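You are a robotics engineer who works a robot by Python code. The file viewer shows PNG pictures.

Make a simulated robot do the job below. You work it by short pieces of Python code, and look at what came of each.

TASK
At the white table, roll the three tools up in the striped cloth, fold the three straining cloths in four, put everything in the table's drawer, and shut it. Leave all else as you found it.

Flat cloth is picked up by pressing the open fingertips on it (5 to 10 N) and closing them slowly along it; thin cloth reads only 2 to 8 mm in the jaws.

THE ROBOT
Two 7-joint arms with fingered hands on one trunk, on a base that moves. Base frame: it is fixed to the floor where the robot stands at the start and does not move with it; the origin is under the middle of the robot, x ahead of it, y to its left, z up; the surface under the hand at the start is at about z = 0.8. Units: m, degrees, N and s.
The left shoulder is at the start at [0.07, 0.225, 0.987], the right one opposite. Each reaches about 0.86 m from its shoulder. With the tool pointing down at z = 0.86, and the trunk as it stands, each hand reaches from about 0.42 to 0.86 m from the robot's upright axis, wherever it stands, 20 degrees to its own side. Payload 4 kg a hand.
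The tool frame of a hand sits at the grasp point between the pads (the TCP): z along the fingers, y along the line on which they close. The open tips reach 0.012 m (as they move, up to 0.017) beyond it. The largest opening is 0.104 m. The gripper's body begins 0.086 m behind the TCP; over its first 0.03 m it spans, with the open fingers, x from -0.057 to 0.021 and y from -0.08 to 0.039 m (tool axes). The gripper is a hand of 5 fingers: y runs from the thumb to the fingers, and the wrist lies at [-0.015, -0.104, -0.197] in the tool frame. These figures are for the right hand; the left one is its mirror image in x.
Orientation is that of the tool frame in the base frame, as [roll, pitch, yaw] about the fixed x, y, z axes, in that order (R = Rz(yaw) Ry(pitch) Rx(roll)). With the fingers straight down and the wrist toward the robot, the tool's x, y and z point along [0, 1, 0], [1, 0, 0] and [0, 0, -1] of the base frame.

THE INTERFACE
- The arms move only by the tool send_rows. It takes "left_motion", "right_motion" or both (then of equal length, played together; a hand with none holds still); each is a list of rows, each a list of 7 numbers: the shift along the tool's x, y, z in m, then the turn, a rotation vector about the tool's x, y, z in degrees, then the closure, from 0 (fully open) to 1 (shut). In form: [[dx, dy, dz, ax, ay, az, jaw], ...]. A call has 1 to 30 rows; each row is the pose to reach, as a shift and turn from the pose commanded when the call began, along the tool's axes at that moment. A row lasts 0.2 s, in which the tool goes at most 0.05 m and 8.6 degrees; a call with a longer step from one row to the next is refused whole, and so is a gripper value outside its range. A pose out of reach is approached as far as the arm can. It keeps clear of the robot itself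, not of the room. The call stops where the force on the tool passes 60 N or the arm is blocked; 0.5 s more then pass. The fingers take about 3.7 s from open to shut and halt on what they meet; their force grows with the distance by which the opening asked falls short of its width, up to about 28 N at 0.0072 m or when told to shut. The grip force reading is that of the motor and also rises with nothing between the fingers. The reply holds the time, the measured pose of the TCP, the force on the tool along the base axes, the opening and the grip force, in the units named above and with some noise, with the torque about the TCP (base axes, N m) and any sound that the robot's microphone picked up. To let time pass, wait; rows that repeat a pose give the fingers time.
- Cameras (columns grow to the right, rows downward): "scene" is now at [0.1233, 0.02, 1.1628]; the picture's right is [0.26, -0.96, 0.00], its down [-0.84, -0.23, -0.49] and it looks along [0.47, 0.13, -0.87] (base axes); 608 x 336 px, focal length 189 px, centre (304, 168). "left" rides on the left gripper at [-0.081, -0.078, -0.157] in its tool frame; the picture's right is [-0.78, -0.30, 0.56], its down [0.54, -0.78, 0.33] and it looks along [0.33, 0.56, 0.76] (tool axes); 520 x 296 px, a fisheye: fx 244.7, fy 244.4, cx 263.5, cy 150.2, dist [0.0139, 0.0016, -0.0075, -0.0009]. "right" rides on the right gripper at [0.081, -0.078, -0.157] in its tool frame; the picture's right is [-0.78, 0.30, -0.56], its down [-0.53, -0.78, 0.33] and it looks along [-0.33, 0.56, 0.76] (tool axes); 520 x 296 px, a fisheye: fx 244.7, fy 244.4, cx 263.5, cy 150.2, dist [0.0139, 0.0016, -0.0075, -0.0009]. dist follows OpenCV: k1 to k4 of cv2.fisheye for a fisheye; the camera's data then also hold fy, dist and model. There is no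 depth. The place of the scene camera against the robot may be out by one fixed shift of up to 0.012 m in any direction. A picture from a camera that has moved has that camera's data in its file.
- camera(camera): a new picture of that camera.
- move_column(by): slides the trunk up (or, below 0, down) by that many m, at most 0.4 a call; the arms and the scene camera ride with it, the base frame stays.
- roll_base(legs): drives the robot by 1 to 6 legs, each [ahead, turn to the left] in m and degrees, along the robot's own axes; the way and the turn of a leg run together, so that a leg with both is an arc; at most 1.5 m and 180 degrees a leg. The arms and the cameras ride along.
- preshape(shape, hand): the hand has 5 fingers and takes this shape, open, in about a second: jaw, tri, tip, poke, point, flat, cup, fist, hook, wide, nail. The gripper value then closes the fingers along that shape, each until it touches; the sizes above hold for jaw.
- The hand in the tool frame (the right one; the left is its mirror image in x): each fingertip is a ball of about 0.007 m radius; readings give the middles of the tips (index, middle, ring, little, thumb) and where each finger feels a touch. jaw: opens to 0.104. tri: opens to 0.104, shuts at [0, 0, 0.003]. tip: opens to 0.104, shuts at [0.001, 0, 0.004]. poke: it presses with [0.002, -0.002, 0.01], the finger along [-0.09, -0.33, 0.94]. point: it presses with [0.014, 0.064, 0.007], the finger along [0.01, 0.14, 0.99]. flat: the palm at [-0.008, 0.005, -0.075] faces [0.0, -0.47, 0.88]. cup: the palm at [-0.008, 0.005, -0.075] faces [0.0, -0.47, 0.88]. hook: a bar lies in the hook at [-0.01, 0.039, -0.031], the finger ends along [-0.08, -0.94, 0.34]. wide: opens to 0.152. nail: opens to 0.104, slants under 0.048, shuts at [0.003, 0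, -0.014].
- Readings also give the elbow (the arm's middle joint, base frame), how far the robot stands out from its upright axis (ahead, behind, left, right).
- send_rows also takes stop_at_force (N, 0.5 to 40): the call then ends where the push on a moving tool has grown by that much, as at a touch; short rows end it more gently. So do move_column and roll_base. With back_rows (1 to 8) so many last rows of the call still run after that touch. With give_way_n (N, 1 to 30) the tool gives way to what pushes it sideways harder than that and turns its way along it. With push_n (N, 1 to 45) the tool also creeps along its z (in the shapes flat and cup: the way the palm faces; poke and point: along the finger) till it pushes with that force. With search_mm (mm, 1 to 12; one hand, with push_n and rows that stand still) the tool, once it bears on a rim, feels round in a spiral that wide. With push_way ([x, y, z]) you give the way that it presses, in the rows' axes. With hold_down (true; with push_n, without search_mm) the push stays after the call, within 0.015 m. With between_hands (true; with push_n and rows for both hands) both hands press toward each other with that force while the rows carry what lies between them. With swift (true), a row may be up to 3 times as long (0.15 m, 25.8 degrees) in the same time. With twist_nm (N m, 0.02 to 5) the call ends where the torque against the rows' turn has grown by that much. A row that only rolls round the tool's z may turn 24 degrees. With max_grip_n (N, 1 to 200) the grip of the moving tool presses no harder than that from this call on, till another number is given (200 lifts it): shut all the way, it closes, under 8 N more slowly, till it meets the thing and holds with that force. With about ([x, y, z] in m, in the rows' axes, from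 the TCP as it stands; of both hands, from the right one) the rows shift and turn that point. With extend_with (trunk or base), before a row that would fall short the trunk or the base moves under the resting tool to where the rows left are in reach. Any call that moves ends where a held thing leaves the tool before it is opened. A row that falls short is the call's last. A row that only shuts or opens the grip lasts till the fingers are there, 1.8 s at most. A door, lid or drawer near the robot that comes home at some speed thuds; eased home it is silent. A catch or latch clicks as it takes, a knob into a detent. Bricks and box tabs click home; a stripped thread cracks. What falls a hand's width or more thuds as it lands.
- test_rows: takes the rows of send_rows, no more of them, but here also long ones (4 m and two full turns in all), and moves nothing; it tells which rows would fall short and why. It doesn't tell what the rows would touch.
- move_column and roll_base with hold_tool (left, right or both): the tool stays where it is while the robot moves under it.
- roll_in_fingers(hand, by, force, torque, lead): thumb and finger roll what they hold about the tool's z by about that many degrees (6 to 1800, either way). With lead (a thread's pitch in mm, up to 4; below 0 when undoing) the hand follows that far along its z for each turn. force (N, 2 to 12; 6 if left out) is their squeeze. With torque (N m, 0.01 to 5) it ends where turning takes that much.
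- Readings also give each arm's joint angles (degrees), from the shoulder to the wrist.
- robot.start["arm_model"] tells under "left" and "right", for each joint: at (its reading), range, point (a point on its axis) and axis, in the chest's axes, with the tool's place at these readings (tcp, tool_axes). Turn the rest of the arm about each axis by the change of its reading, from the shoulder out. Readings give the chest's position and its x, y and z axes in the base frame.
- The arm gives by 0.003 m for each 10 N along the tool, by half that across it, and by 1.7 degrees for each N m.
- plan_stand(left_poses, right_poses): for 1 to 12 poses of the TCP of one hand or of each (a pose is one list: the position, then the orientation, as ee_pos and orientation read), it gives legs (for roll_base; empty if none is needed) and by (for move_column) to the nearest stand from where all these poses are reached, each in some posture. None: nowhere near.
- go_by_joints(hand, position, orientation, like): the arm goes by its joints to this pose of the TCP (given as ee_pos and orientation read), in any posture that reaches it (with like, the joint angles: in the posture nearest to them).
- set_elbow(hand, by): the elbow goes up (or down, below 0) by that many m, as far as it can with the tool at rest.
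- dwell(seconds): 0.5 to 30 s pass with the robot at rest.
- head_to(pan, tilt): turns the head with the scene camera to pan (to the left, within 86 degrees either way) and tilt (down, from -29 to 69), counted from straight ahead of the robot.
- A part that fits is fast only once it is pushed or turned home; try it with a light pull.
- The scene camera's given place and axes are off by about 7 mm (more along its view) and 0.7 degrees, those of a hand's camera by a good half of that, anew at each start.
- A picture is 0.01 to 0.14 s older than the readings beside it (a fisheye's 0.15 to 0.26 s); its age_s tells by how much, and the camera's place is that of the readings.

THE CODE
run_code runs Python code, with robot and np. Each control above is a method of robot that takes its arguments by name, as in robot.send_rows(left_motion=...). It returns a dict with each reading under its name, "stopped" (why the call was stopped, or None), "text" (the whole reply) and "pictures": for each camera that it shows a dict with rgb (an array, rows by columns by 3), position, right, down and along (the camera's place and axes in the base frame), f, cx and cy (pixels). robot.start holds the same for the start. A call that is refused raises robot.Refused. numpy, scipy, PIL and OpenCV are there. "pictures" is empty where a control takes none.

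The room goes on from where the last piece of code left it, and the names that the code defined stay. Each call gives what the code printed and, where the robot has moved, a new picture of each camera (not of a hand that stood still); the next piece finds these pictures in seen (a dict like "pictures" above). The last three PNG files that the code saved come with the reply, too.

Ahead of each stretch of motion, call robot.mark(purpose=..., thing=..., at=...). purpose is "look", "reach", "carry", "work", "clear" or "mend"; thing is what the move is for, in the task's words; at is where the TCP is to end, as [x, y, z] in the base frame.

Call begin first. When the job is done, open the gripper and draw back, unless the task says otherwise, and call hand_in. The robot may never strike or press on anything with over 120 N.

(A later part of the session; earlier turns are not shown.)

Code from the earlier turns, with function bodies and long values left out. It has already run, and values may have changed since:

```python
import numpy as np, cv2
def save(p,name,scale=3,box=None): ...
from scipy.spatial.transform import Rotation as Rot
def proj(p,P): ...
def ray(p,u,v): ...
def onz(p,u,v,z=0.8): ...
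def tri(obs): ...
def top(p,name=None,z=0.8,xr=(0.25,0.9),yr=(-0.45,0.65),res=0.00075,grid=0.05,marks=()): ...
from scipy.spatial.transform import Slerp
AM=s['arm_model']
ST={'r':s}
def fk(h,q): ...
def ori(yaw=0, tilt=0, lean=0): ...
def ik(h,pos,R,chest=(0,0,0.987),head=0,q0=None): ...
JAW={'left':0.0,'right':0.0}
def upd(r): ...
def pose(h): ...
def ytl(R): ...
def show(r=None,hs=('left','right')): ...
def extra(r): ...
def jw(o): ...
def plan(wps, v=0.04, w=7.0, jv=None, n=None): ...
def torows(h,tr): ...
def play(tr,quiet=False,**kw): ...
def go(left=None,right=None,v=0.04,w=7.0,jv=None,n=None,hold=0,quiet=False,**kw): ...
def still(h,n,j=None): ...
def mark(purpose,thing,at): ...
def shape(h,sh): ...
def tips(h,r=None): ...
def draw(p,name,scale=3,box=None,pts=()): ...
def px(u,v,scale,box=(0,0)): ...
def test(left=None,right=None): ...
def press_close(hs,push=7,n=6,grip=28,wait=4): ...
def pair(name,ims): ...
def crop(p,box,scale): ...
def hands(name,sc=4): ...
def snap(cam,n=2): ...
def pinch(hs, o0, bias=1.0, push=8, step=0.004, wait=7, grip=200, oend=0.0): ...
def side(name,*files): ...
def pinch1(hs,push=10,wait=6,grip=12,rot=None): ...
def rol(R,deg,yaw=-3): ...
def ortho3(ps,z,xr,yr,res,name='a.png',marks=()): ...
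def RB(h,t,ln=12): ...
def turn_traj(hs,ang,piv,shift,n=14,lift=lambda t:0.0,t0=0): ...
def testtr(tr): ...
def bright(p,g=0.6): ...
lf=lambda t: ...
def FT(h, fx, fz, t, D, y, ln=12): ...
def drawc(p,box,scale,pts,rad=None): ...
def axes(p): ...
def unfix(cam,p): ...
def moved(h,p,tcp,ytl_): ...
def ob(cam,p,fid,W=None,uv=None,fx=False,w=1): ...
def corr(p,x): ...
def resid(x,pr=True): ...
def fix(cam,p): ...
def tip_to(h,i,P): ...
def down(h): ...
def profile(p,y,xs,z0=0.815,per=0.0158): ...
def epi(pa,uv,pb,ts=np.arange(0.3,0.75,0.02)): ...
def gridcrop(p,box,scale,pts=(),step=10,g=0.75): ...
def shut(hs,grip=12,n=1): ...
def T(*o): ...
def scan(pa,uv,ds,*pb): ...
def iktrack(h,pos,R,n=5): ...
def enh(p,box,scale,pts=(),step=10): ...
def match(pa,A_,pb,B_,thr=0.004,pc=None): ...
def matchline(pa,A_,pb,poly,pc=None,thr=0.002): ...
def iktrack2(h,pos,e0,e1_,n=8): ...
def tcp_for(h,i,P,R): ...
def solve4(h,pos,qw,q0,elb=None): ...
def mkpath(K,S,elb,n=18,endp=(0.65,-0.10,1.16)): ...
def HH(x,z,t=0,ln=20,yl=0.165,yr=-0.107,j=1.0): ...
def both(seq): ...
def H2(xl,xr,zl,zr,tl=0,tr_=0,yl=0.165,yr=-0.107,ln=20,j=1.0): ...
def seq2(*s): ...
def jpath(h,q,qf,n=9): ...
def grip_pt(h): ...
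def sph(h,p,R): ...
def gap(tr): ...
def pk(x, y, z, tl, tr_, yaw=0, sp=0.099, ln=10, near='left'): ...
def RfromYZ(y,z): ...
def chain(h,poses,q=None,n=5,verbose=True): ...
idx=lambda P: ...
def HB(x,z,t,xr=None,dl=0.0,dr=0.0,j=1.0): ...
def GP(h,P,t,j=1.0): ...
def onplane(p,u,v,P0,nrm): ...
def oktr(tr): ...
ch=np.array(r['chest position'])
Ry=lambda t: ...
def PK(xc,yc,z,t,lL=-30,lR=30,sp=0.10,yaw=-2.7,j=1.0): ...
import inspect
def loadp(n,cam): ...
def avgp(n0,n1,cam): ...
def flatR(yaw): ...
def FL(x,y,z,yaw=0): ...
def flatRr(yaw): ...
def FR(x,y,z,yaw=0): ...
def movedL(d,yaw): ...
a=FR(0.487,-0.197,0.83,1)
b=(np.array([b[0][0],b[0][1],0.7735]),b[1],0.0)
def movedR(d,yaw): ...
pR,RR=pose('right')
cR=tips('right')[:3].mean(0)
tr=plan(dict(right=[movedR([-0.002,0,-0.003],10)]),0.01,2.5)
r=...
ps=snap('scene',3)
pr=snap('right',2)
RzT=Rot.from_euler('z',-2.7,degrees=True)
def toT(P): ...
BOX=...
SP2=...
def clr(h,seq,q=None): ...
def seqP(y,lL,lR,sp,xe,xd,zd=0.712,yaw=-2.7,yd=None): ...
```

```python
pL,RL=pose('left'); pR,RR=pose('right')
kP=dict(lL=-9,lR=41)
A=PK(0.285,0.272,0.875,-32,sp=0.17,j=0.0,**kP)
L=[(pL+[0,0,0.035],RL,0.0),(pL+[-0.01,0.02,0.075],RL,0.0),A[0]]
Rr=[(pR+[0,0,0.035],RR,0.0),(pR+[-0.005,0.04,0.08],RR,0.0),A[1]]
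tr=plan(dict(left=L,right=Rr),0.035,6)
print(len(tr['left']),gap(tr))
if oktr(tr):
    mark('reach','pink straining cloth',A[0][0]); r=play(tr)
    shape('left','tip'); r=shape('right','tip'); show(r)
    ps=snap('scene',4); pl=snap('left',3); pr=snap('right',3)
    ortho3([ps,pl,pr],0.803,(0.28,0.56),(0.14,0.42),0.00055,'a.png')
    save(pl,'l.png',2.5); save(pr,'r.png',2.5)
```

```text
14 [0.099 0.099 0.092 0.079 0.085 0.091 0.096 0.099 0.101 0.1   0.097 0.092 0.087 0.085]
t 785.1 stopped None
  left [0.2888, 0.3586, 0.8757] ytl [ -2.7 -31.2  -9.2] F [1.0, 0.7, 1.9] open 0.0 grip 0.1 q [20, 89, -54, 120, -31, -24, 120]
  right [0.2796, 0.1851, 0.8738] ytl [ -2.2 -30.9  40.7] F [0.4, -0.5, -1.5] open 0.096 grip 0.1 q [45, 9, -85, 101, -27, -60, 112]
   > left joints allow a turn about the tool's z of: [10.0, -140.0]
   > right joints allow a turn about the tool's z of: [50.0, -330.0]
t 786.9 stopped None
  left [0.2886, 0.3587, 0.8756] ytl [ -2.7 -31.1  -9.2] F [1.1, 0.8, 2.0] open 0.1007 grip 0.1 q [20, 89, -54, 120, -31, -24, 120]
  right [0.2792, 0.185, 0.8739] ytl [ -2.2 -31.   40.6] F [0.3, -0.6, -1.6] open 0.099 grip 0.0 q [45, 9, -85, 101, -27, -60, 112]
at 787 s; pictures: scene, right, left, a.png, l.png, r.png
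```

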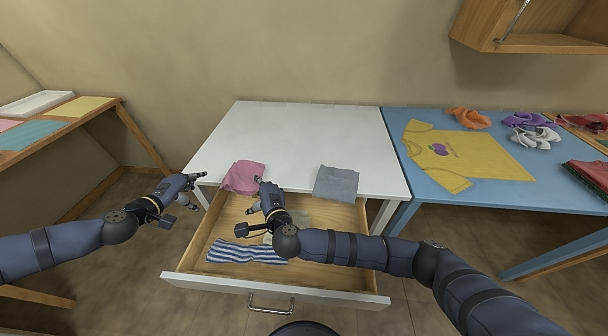

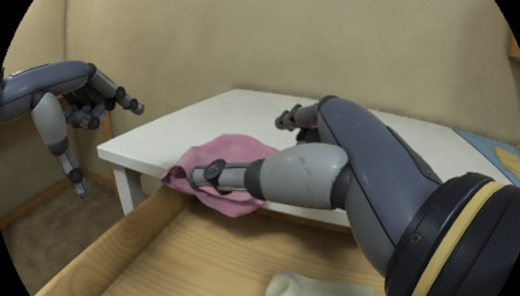

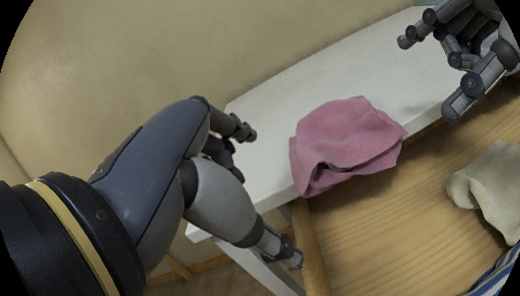

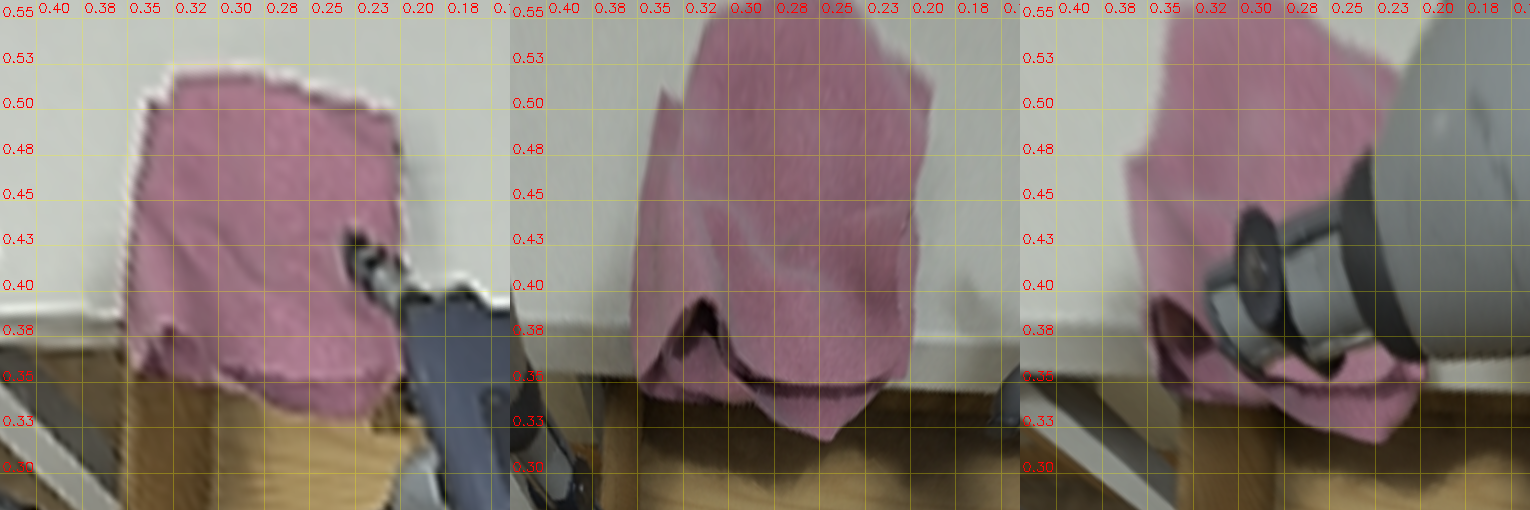

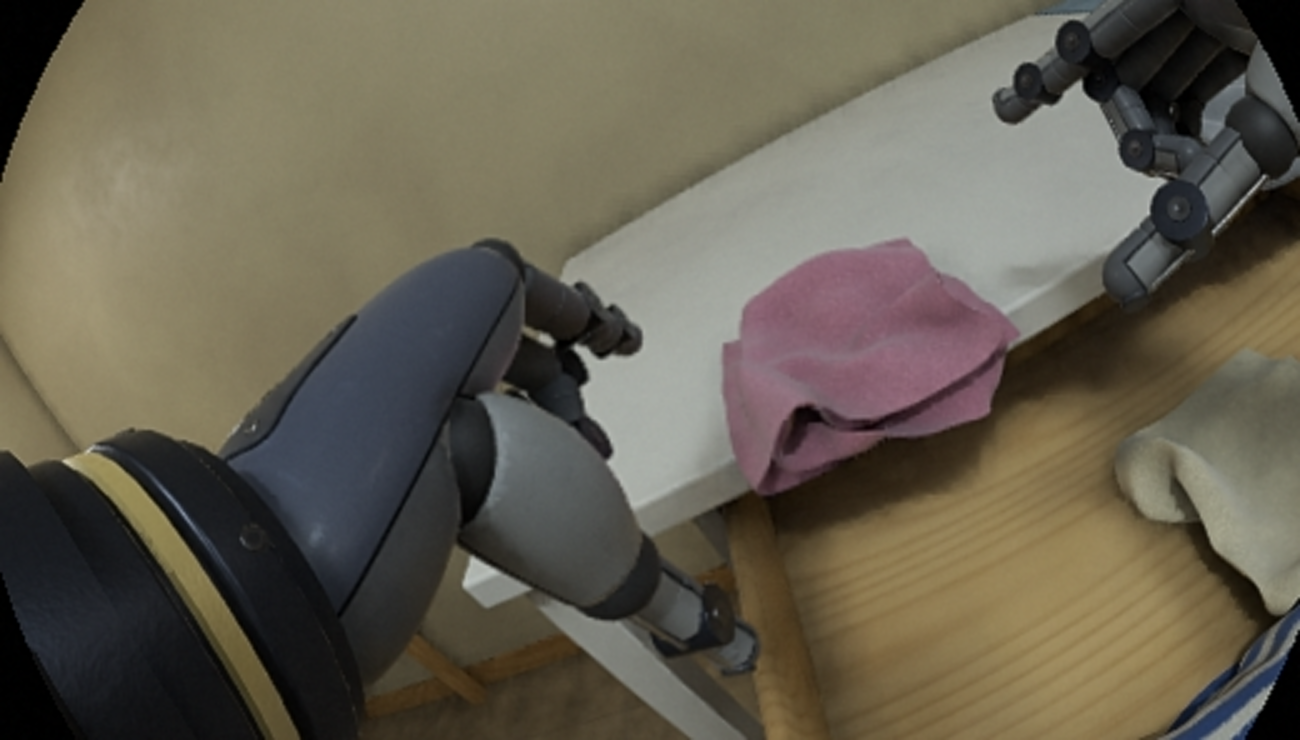

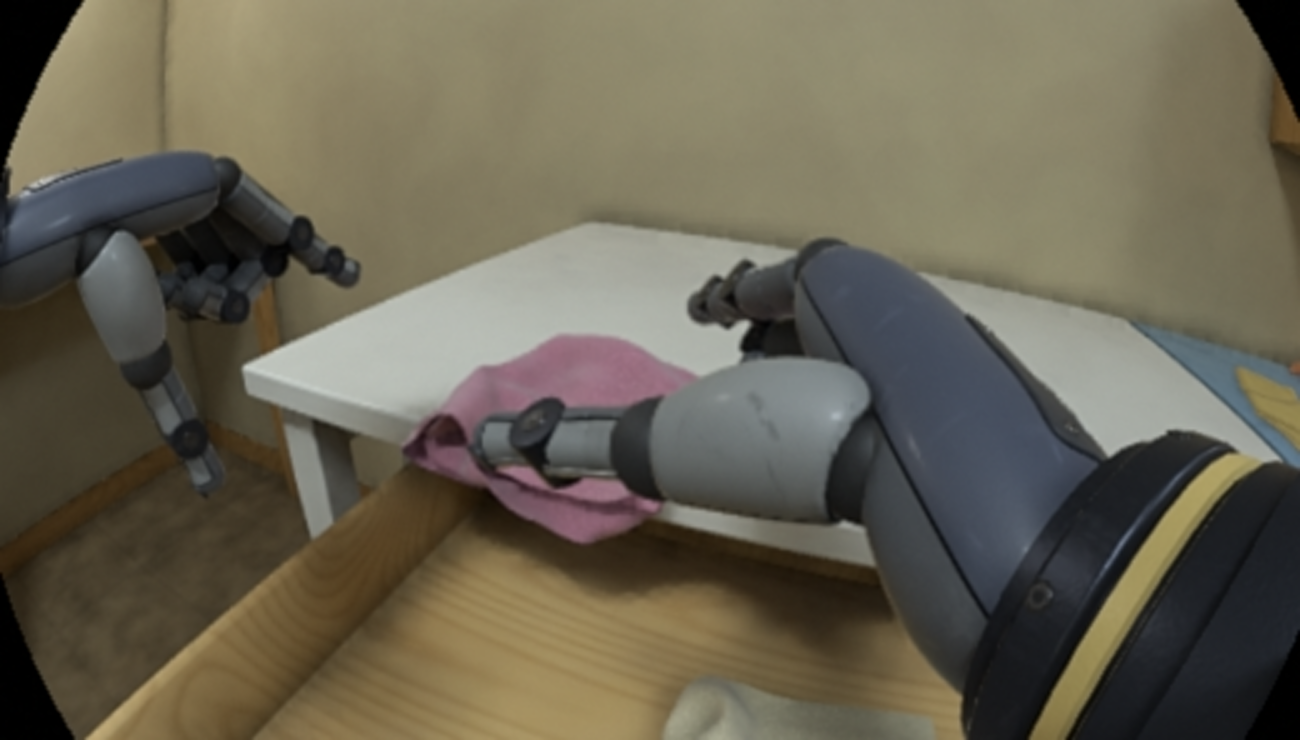

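```python
save(enh(pl) if False else pl,'l.png',9,(280,85,420,205)); save(pr,'r.png',9,(150,125,290,225))
```

```text
at 787 s; pictures: l.png, r.png
```

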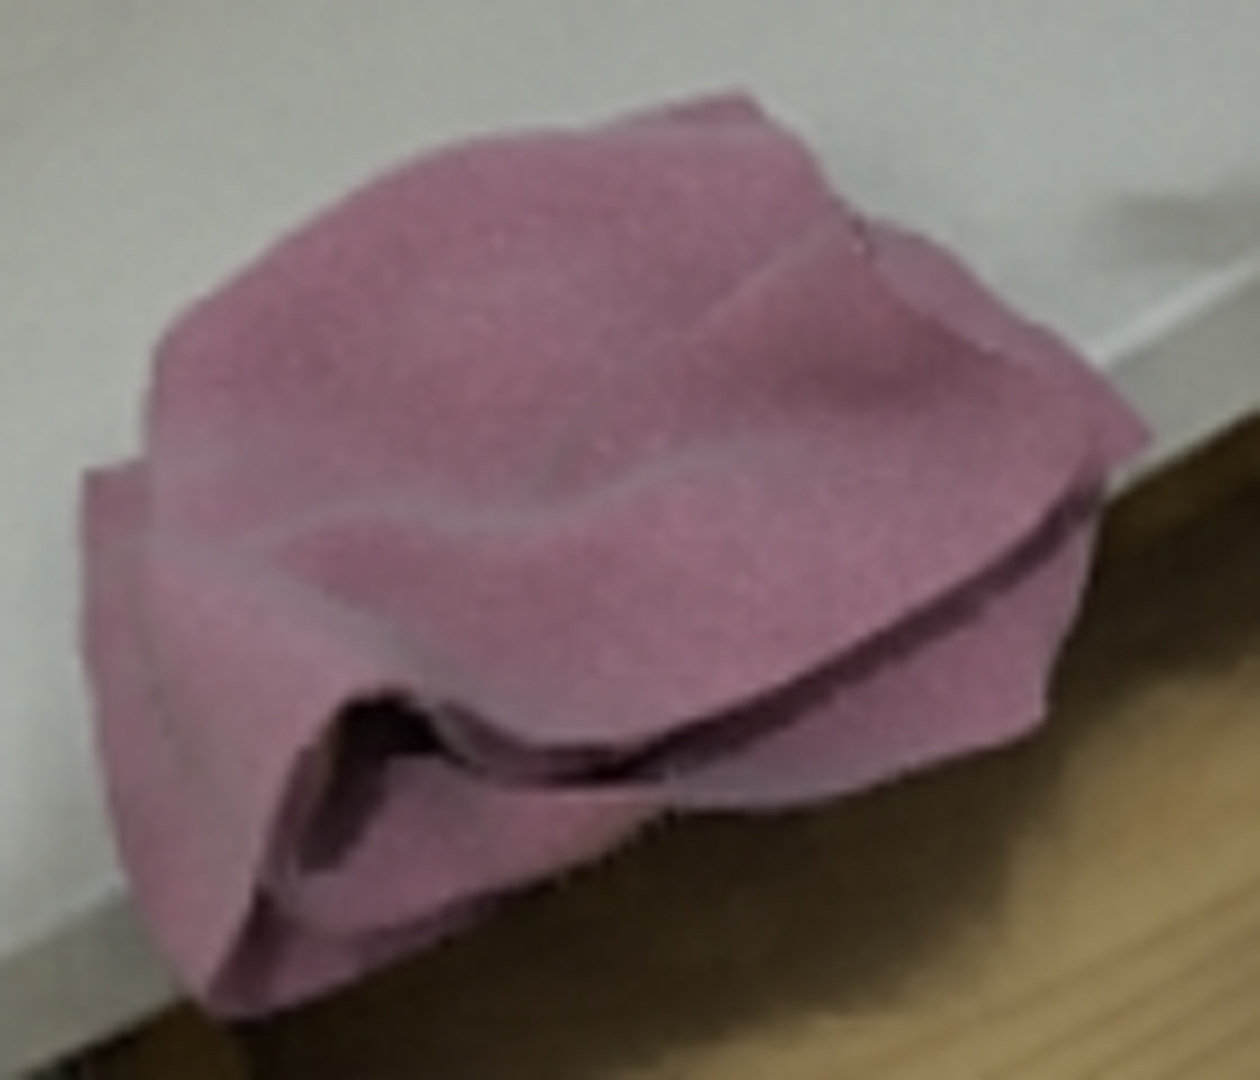

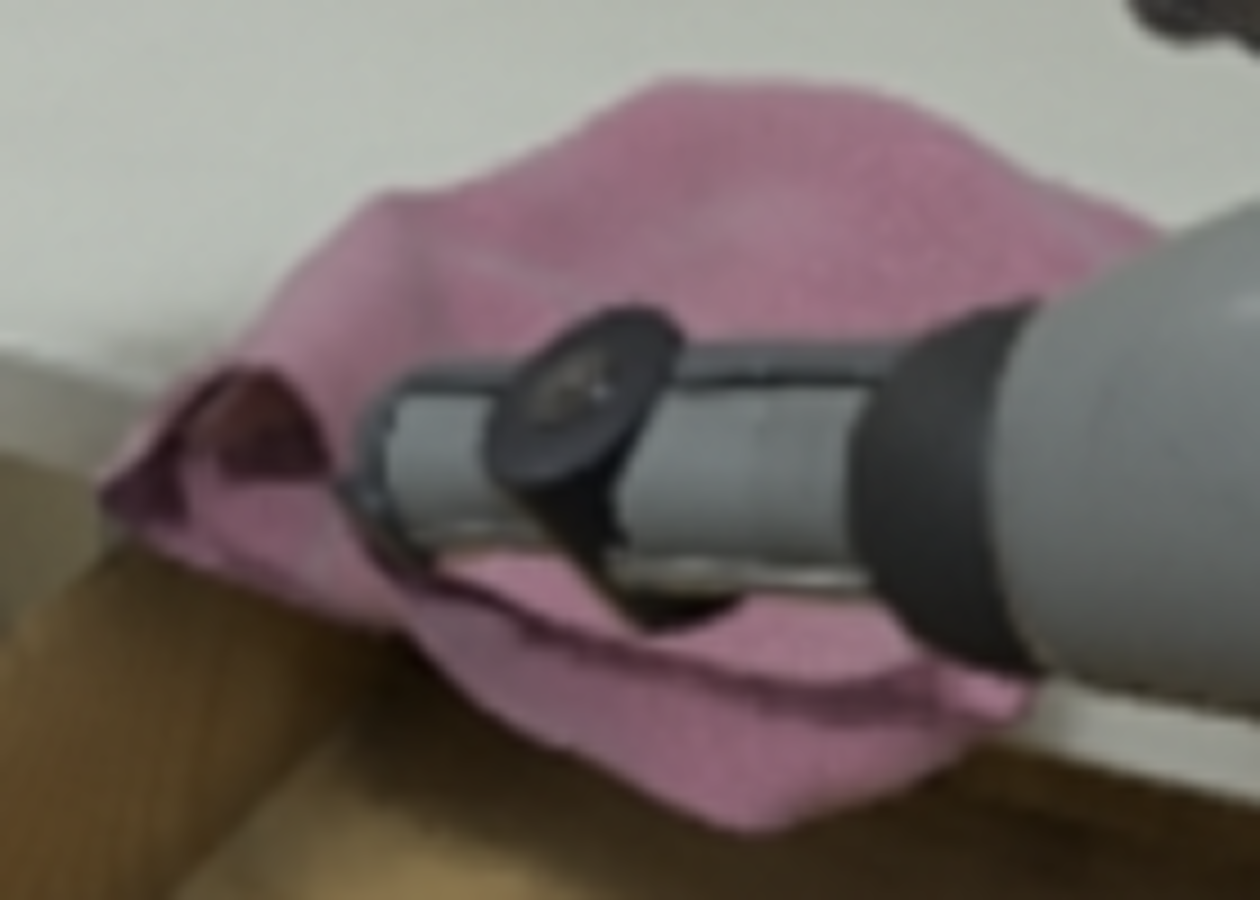

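```python
def tl(a,b):
    X,e=tri([(pl,(280+a[0]/9-.5,85+a[1]/9-.5)),(pr,(150+b[0]/9-.5,125+b[1]/9-.5))]); return X.round(4),np.round(e,4)
for n,a,b in (('layer2 corner',(1045,715),(755,830)),('left corner',(215,1010),(100,495)),('right corner low',(1152,438),(1030,712)),('ruck top',(380,690),(250,368)),('cross',(670,800),(400,620)),('top right corner',(1105,455),(940,665)),('inner spine',(275,885),(185,470))):
    print(n,tl(a,b))
for a in ((1100,365),(115,885),(0,945),(1260,250)):
    print('edge',onz(pl,(280+a[0]/9-.5,85+a[1]/9-.5),0.8005).round(4))
print(pl['position'],pr['position'])
```

```text
Traceback (most recent call last):
  File "code278", line 4, in <module>
    print(n,tl(a,b))
            ~~^^^^^
  File "code278", line 2, in tl
    X,e=tri([(pl,(280+a[0]/9-.5,85+a[1]/9-.5)),(pr,(150+b[0]/9-.5,125+b[1]/9-.5))]); return X.round(4),np.round(e,4)
        ~~~^^^^^^^^^^^^^^^^^^^^^^^^^^^^^^^^^^^^^^^^^^^^^^^^^^^^^^^^^^^^^^^^^^^^^^^^
  File "code2", line 30, in tri
    for p,u,v in obs:
        ^^^^^
ValueError: not enough values to unpack (expected 3, got 2)
at 787 s; pictures: none, as the robot has not moved
```

```python
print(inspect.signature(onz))
def tl(a,b):
    X,e=tri([(pl,280+a[0]/9-.5,85+a[1]/9-.5),(pr,150+b[0]/9-.5,125+b[1]/9-.5)]); return X.round(4),np.round(e,4)
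for n,a,b in (('layer2 corner',(1045,715),(755,830)),('left corner',(215,1010),(100,495)),('right corner low',(1152,438),(1030,712)),('ruck top',(380,690),(250,368)),('cross',(670,800),(400,620)),('top right corner',(1105,455),(940,665)),('inner spine',(275,885),(185,470))):
    print(n,tl(a,b))
for a in ((1100,365),(115,885),(0,945),(1260,250)):
    print('edge',onz(pl,280+a[0]/9-.5,85+a[1]/9-.5,0.8005).round(4))
print(pl['position'],pr['position'])
```

```text
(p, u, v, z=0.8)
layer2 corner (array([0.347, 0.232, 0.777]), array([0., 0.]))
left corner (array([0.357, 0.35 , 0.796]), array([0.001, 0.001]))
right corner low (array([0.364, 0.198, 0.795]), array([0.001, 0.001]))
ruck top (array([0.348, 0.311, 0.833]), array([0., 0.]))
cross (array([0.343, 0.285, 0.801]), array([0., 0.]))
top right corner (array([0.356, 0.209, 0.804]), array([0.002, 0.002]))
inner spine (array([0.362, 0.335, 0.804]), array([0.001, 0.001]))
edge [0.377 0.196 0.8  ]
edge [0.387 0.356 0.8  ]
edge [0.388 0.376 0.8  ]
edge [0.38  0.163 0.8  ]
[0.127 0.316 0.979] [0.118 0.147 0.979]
at 787 s; pictures: none, as the robot has not moved
```

```python
def HP(x,y,z,t,l,o=None,yaw=-2.0):
    R=Rot.from_euler('z',yaw,degrees=True)*rol(ori(0,0,l),t,0); return (np.array([x,y,z])-R.apply([0,0,0.004]),R,1.0 if o is None else jw(o))
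L=[HP(0.322,0.337,0.813,-50,-19,0.066),HP(0.360,0.333,0.810,-52,-19,0.066),HP(0.390,0.333,0.810,-52,-19,0.064)]
Rr=[HP(0.315,0.245,0.800,-45,41,0.078),HP(0.355,0.258,0.797,-46,41,0.078),HP(0.390,0.260,0.798,-46,41,0.076)]
L2=[HP(0.387,0.333,0.813,-52,-19,0.042),HP(0.382,0.333,0.815,-52,-19,0.014)]
R2=[HP(0.387,0.260,0.798,-46,41,0.05),HP(0.385,0.260,0.798,-46,41,0.03)]
print(gap(dict(left=L+L2,right=Rr+R2)))
clr('left',L+L2); clr('right',Rr+R2)
tr=plan(dict(left=L,right=Rr),0.02,4); print(len(tr['left']),gap(tr),oktr(tr))
```

```text
[0.043 0.026 0.024 0.024 0.024]
l [0.319 0.338 0.815] [ 31  73 -77  99 -90 -42 171] err 0.9 wr [0.11 0.42 0.85] {}
l [0.357 0.334 0.812] [ 35  68 -79  93 -90 -41 171] err 1.8 wr [0.15 0.41 0.84] {}
l [0.387 0.334 0.812] [ 37  64 -76  88 -90 -37 171] err 2.7 wr [0.18 0.41 0.85] {'top': (0.012, 12)}
l [0.384 0.334 0.815] [ 36  65 -76  89 -90 -37 171] err 2.5 wr [0.18 0.41 0.85] {'top': (0.009, 12)}
l [0.379 0.334 0.817] [ 36  66 -76  90 -90 -37 171] err 2.2 wr [0.17 0.41 0.85] {'top': (0.006, 12)}
r [0.313 0.242 0.802] [ 42  -4 -92  70 -57 -51 135] err 0.0 wr [0.14 0.11 0.83] {'front': (0.029, 2)}
r [0.353 0.255 0.799] [ 45  -9 -91  57 -61 -47 142] err 0.0 wr [0.18 0.12 0.82] {'top': (0.021, 8)}
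r [0.388 0.257 0.8  ] [ 48 -12 -91  48 -63 -43 149] err 0.0 wr [0.21 0.12 0.82] {'top': (0.009, 9)}
r [0.385 0.257 0.8  ] [ 47 -12 -91  48 -63 -43 148] err 0.0 wr [0.21 0.12 0.82] {'top': (0.01, 12)}
r [0.383 0.257 0.8  ] [ 47 -12 -91  49 -62 -43 148] err 0.0 wr [0.21 0.12 0.82] {'top': (0.005, 12)}
left hand would fall short: row 9, 10, 11, 12 (row 9: joint 7 at its end (1 is at the shoulder); short by 0.019 m and 1.0 degrees; another posture of the arm reaches the last pose; with extend_with the robot looks for a place from which the rows are in reach)
left fingertips at the last pose, as now bent (base frame): [[0.423, 0.332, 0.855], [0.353, 0.359, 0.835], [0.349, 0.377, 0.834], [0.347, 0.39, 0.835], [0.352, 0.335, 0.765]]
right fingertips at the last pose, as now bent (base frame): [[0.43, 0.257, 0.842], [0.366, 0.224, 0.816], [0.364, 0.205, 0.812], [0.366, 0.193, 0.807], [0.351, 0.268, 0.765]]
12 [0.084 0.076 0.066 0.058 0.052 0.046 0.04  0.031 0.026 0.024 0.024 0.024] False
at 787 s; pictures: scene
```

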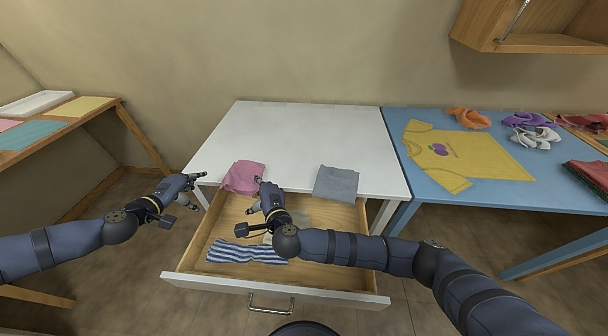

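```python
for t,l,yw_ in ((-46,-12,-2),(-44,-15,-2),(-42,-19,-2),(-46,-10,-8),(-48,-8,-8),(-44,-12,-6)):
    L=[HP(0.322,0.337,0.813,t+2,l,0.07,yw_),HP(0.360,0.333,0.810,t,l,0.07,yw_),HP(0.394,0.333,0.810,t,l,0.068,yw_)]
    tr=plan(dict(left=L,right=Rr),0.02,4)
    tx=robot.test_rows(**{h+'_motion':torows(h,l_) for h,l_ in tr.items()})['text']
    q=chain('left',[(a[0],a[1]) for a in L],verbose=False)
    print(t,l,yw_,gap(tr).min(),'short' if 'fall short' in tx else 'ok',q.round())
```

```text
-46 -12 -2 0.002 ok [ 22.  62. -52.  92. -77. -22. 150.]
-44 -15 -2 0.013 ok [ 22.  62. -51.  91. -83. -18. 158.]
-42 -19 -2 0.027 ok [ 28.  64. -58.  90. -90. -18. 171.]
-46 -10 -8 0.015 ok [ 24.  62. -53.  90. -93. -20. 164.]
-48 -8 -8 0.009 ok [ 23.  62. -54.  90. -90. -23. 159.]
-44 -12 -6 0.016 ok [ 23.  62. -51.  91. -88. -17. 161.]
at 787 s; pictures: scene
```

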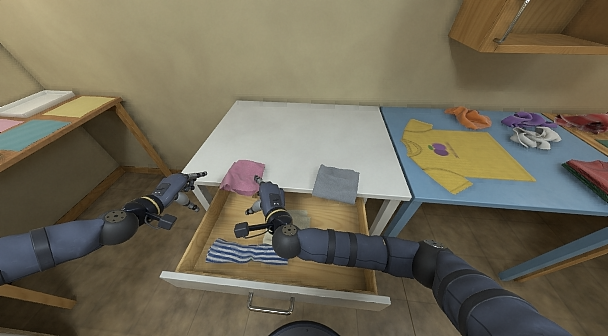

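```python
L=[HP(0.322,0.337,0.814,-42,-15,0.072),HP(0.360,0.333,0.812,-44,-15,0.072),HP(0.395,0.333,0.811,-44,-15,0.070)]
tr=plan(dict(left=L,right=Rr),0.02,4)
if oktr(tr):
    mark('reach','pink straining cloth',L[-1][0]); r=play(tr,stop_at_force=None) if False else play(tr)
    for h in ('left','right'): print(tips(h).round(4))
    ps=snap('scene',2); pl=snap('left',3); pr=snap('right',3)
    save(pl,'l.png',4,(170,20,470,280)); save(pr,'r.png',4,(50,20,350,280))
```

```text
t 789.6 stopped None
  left [0.3917, 0.3336, 0.8137] ytl [ -2.4 -44.  -15. ] F [1.6, -1.7, 2.1] open 0.0693 grip 0.1 q [24, 62, -53, 91, -84, -19, 159]
  right [0.3875, 0.2578, 0.8016] ytl [ -2.5 -45.6  41.4] F [-4.0, 1.1, 1.3] open 0.0775 grip 0.1 q [47, -12, -89, 48, -64, -42, 148]
   > left joints allow a turn about the tool's z of: [0.0, -200.0]
   > right joints allow a turn about the tool's z of: [10.0, -90.0]
[[0.425 0.33  0.841]
 [0.359 0.355 0.842]
 [0.356 0.373 0.843]
 [0.353 0.386 0.845]
 [0.363 0.334 0.781]]
[[0.421 0.259 0.832]
 [0.362 0.221 0.82 ]
 [0.363 0.203 0.814]
 [0.362 0.191 0.811]
 [0.357 0.261 0.767]]
at 790 s; pictures: scene, right, left, l.png, r.png
```

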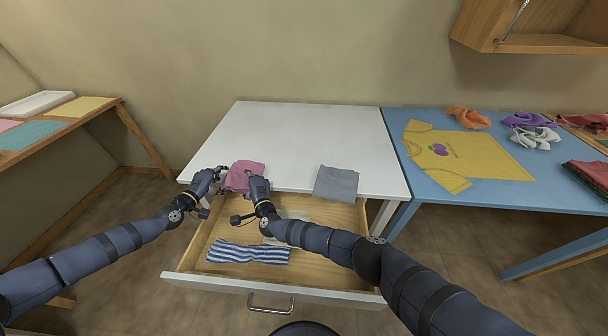

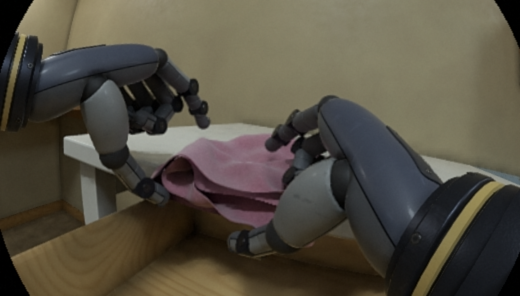

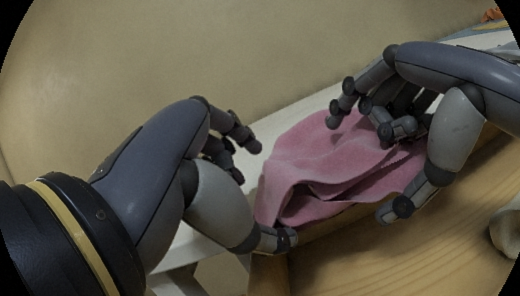

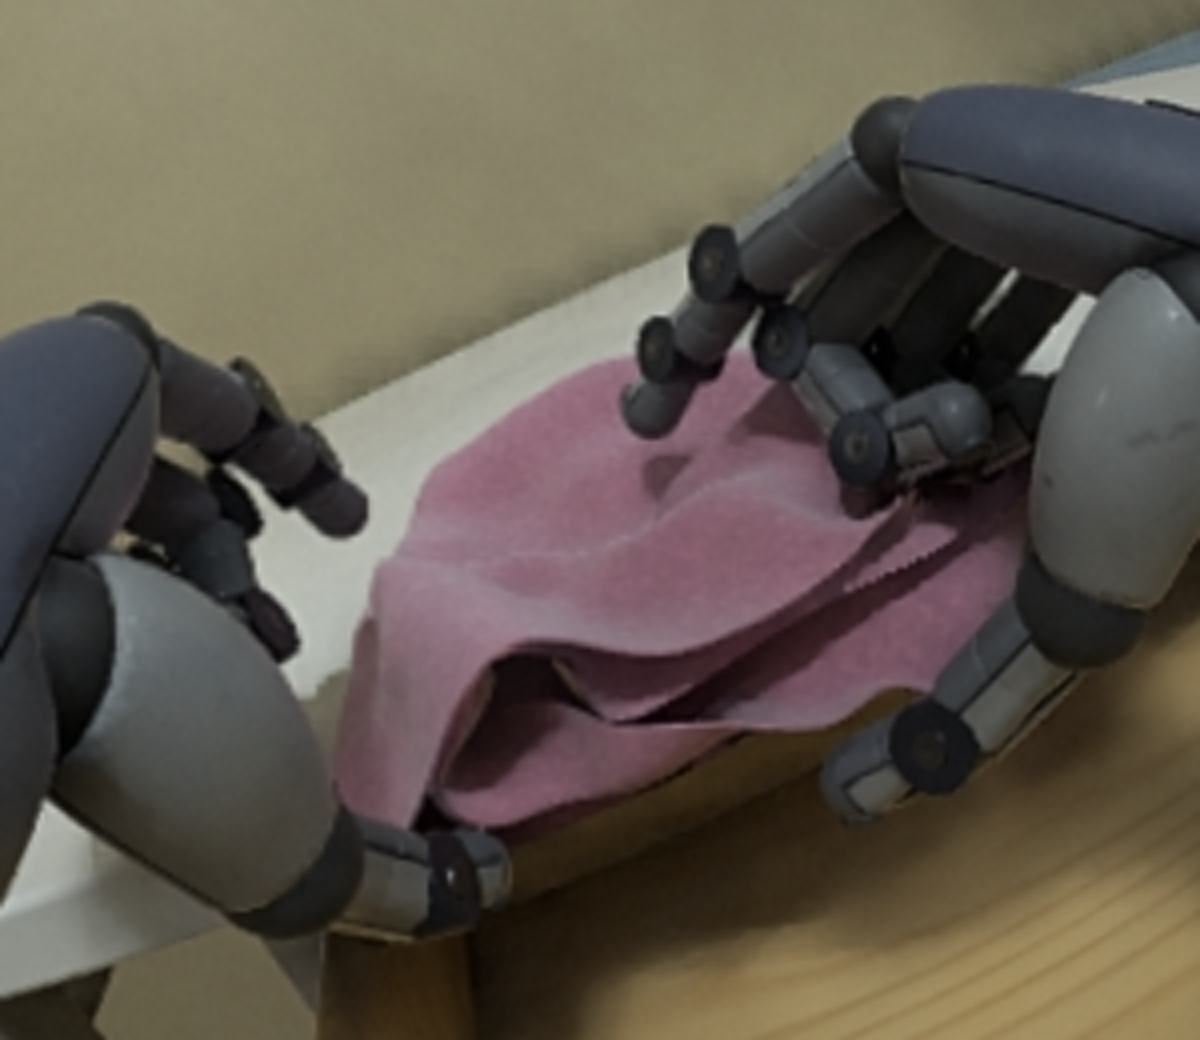

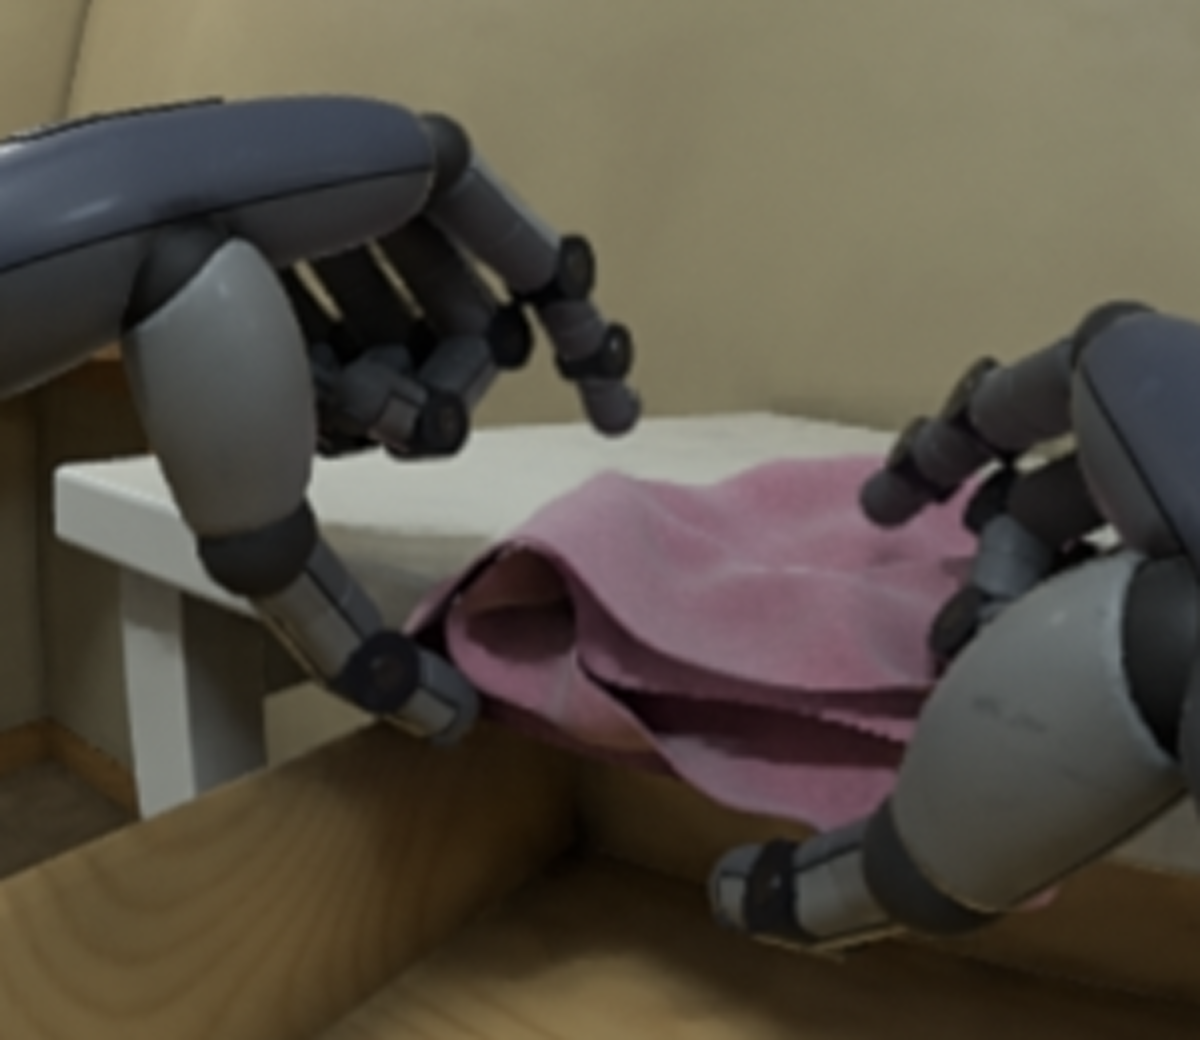

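```python
L=[HP(0.393,0.329,0.813,-44,-14,0.056),HP(0.390,0.326,0.815,-44,-13,0.036),HP(0.384,0.326,0.817,-44,-12,0.016)]
Rr=[HP(0.388,0.246,0.806,-45,41,0.056),HP(0.384,0.236,0.813,-44,41,0.032),HP(0.379,0.234,0.816,-44,41,0.014)]
tr=plan(dict(left=L,right=Rr),0.005,2,jv=0.06); print(len(tr['left']),gap(tr).min())
if oktr(tr):
    r=play(tr,stop_at_force=12)
    for h in ('left','right'): print(tips(h).round(4)[[0,4]])
    if not r['stopped']:
        r=shut(['left','right'],12,2); JAW['left']=JAW['right']=1.0
    ps=snap('scene',2); pl=snap('left',3); pr=snap('right',3)
    save(pl,'l.png',4,(170,20,470,280)); save(pr,'r.png',4,(50,20,350,280))
```

```text
13 0.013
t 792.8 stopped None
  left [0.3815, 0.3267, 0.8197] ytl [ -1.7 -43.9 -12.3] F [2.5, 0.0, -1.4] open 0.0191 grip 12.5 q [23, 64, -54, 97, -67, -23, 141]
  right [0.3778, 0.2312, 0.8171] ytl [ -1.9 -44.4  41. ] F [-0.9, 0.1, -0.2] open 0.0119 grip 3.8 q [46, -5, -87, 62, -57, -42, 138]
   > left joints allow a turn about the tool's z of: [10.0, -190.0]
   > right joints allow a turn about the tool's z of: [30.0, -130.0]
[[0.389 0.325 0.825]
 [0.373 0.327 0.809]]
[[0.382 0.234 0.82 ]
 [0.37  0.233 0.81 ]]
t 794.0 stopped None
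  left [0.3815, 0.3269, 0.8198] ytl [ -1.7 -43.9 -12.3] F [2.5, 0.0, -1.4] open 0.0063 grip 11.7 q [23, 64, -54, 97, -67, -23, 141]
  right [0.3777, 0.2313, 0.8171] ytl [ -1.9 -44.5  41. ] F [-0.9, 0.1, -0.2] open 0.0053 grip 11.6 q [46, -5, -87, 62, -57, -42, 138]
   > left joints allow a turn about the tool's z of: [10.0, -190.0]
   > right joints allow a turn about the tool's z of: [30.0, -130.0]
left [-0.003  0.003  0.003] [-0.001 -0.01   0.002] 0.0134
right [0.002 0.006 0.003] [ 0.    -0.009  0.003] 0.0154
at 795 s; pictures: scene, right, left, l.png, r.png
```

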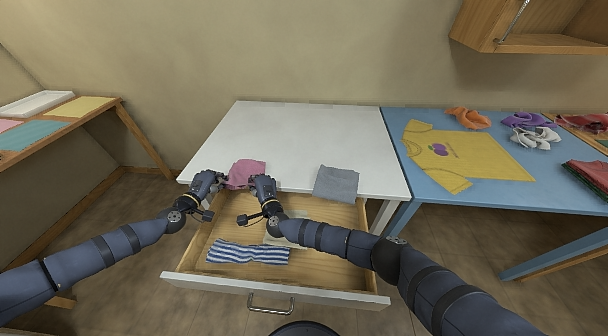

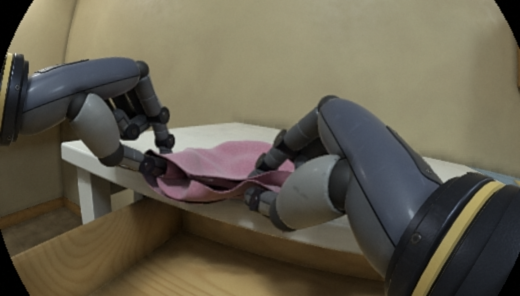

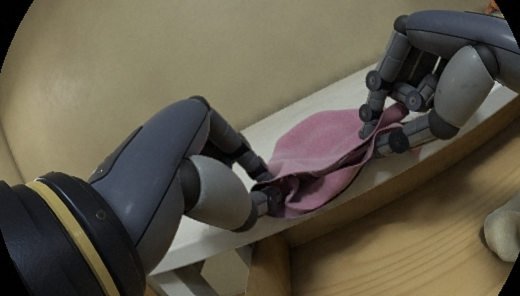

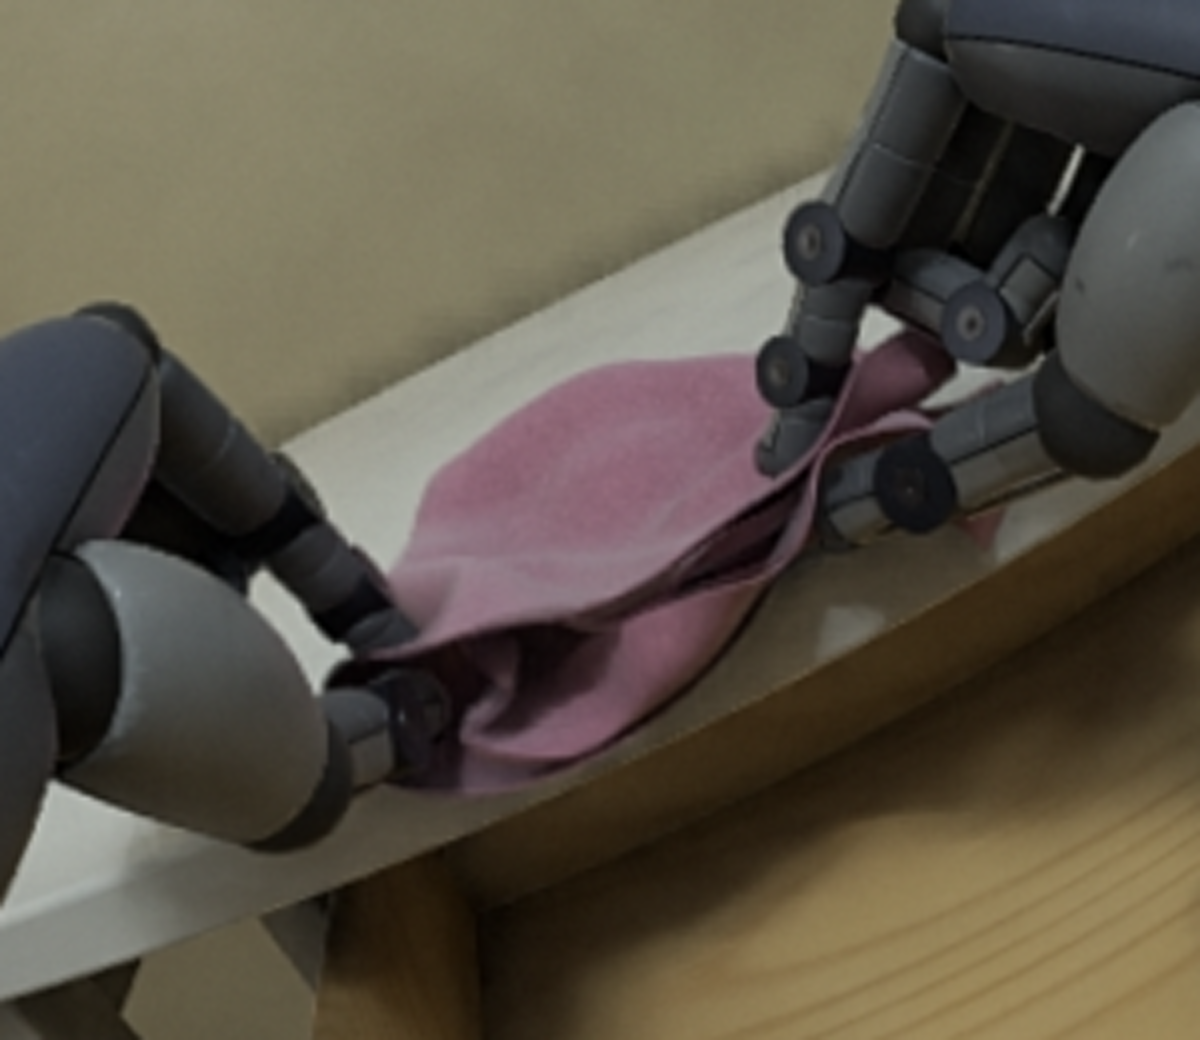

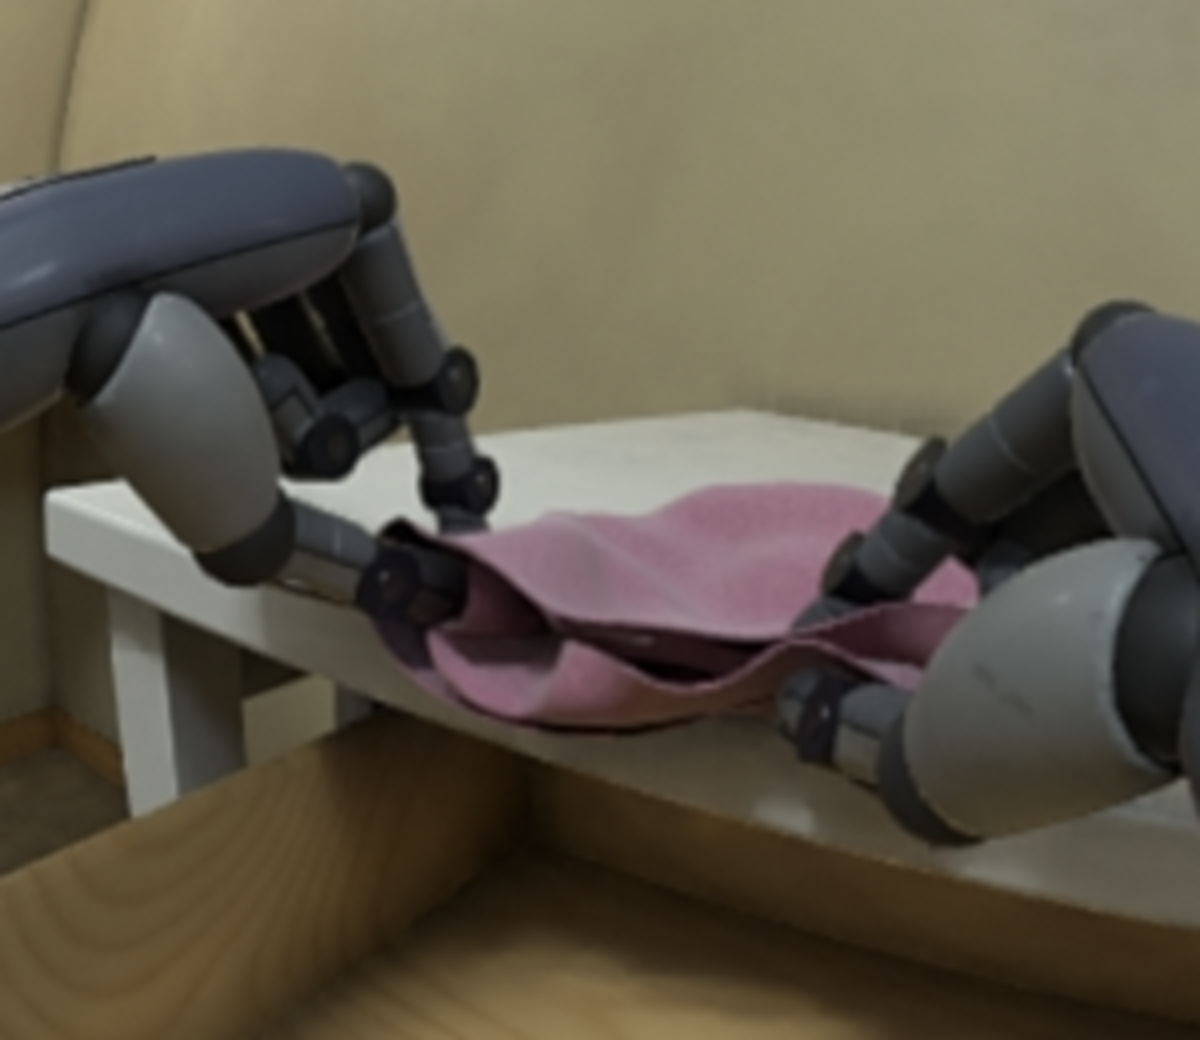

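```python
L=[HP(0.366,0.326,0.848,-40,-12)]; Rr=[HP(0.361,0.231,0.847,-40,41)]
mark('carry','pink straining cloth',L[-1][0])
r=go(left=L,right=Rr,v=0.01,w=3)
ps=snap('scene',2); pl=snap('left',3); pr=snap('right',3)
save(bright(pl,0.7),'l.png',6,(220,80,440,250)); save(bright(pr,0.7),'r.png',6,(110,100,330,250))
```

```text
t 796.9 stopped None
  left [0.3642, 0.3272, 0.8508] ytl [ -1.9 -40.1 -11.9] F [4.0, 0.2, 0.3] open 0.005 grip 12.1 q [28, 71, -58, 105, -47, -23, 127]
  right [0.3591, 0.2288, 0.849] ytl [ -1.9 -40.1  41. ] F [0.1, -0.8, -0.3] open 0.005 grip 12.4 q [48, -1, -85, 74, -42, -46, 125]
   > left joints allow a turn about the tool's z of: [10.0, -160.0]
   > right joints allow a turn about the tool's z of: [40.0, -120.0]
at 797 s; pictures: scene, right, left, l.png, r.png
```

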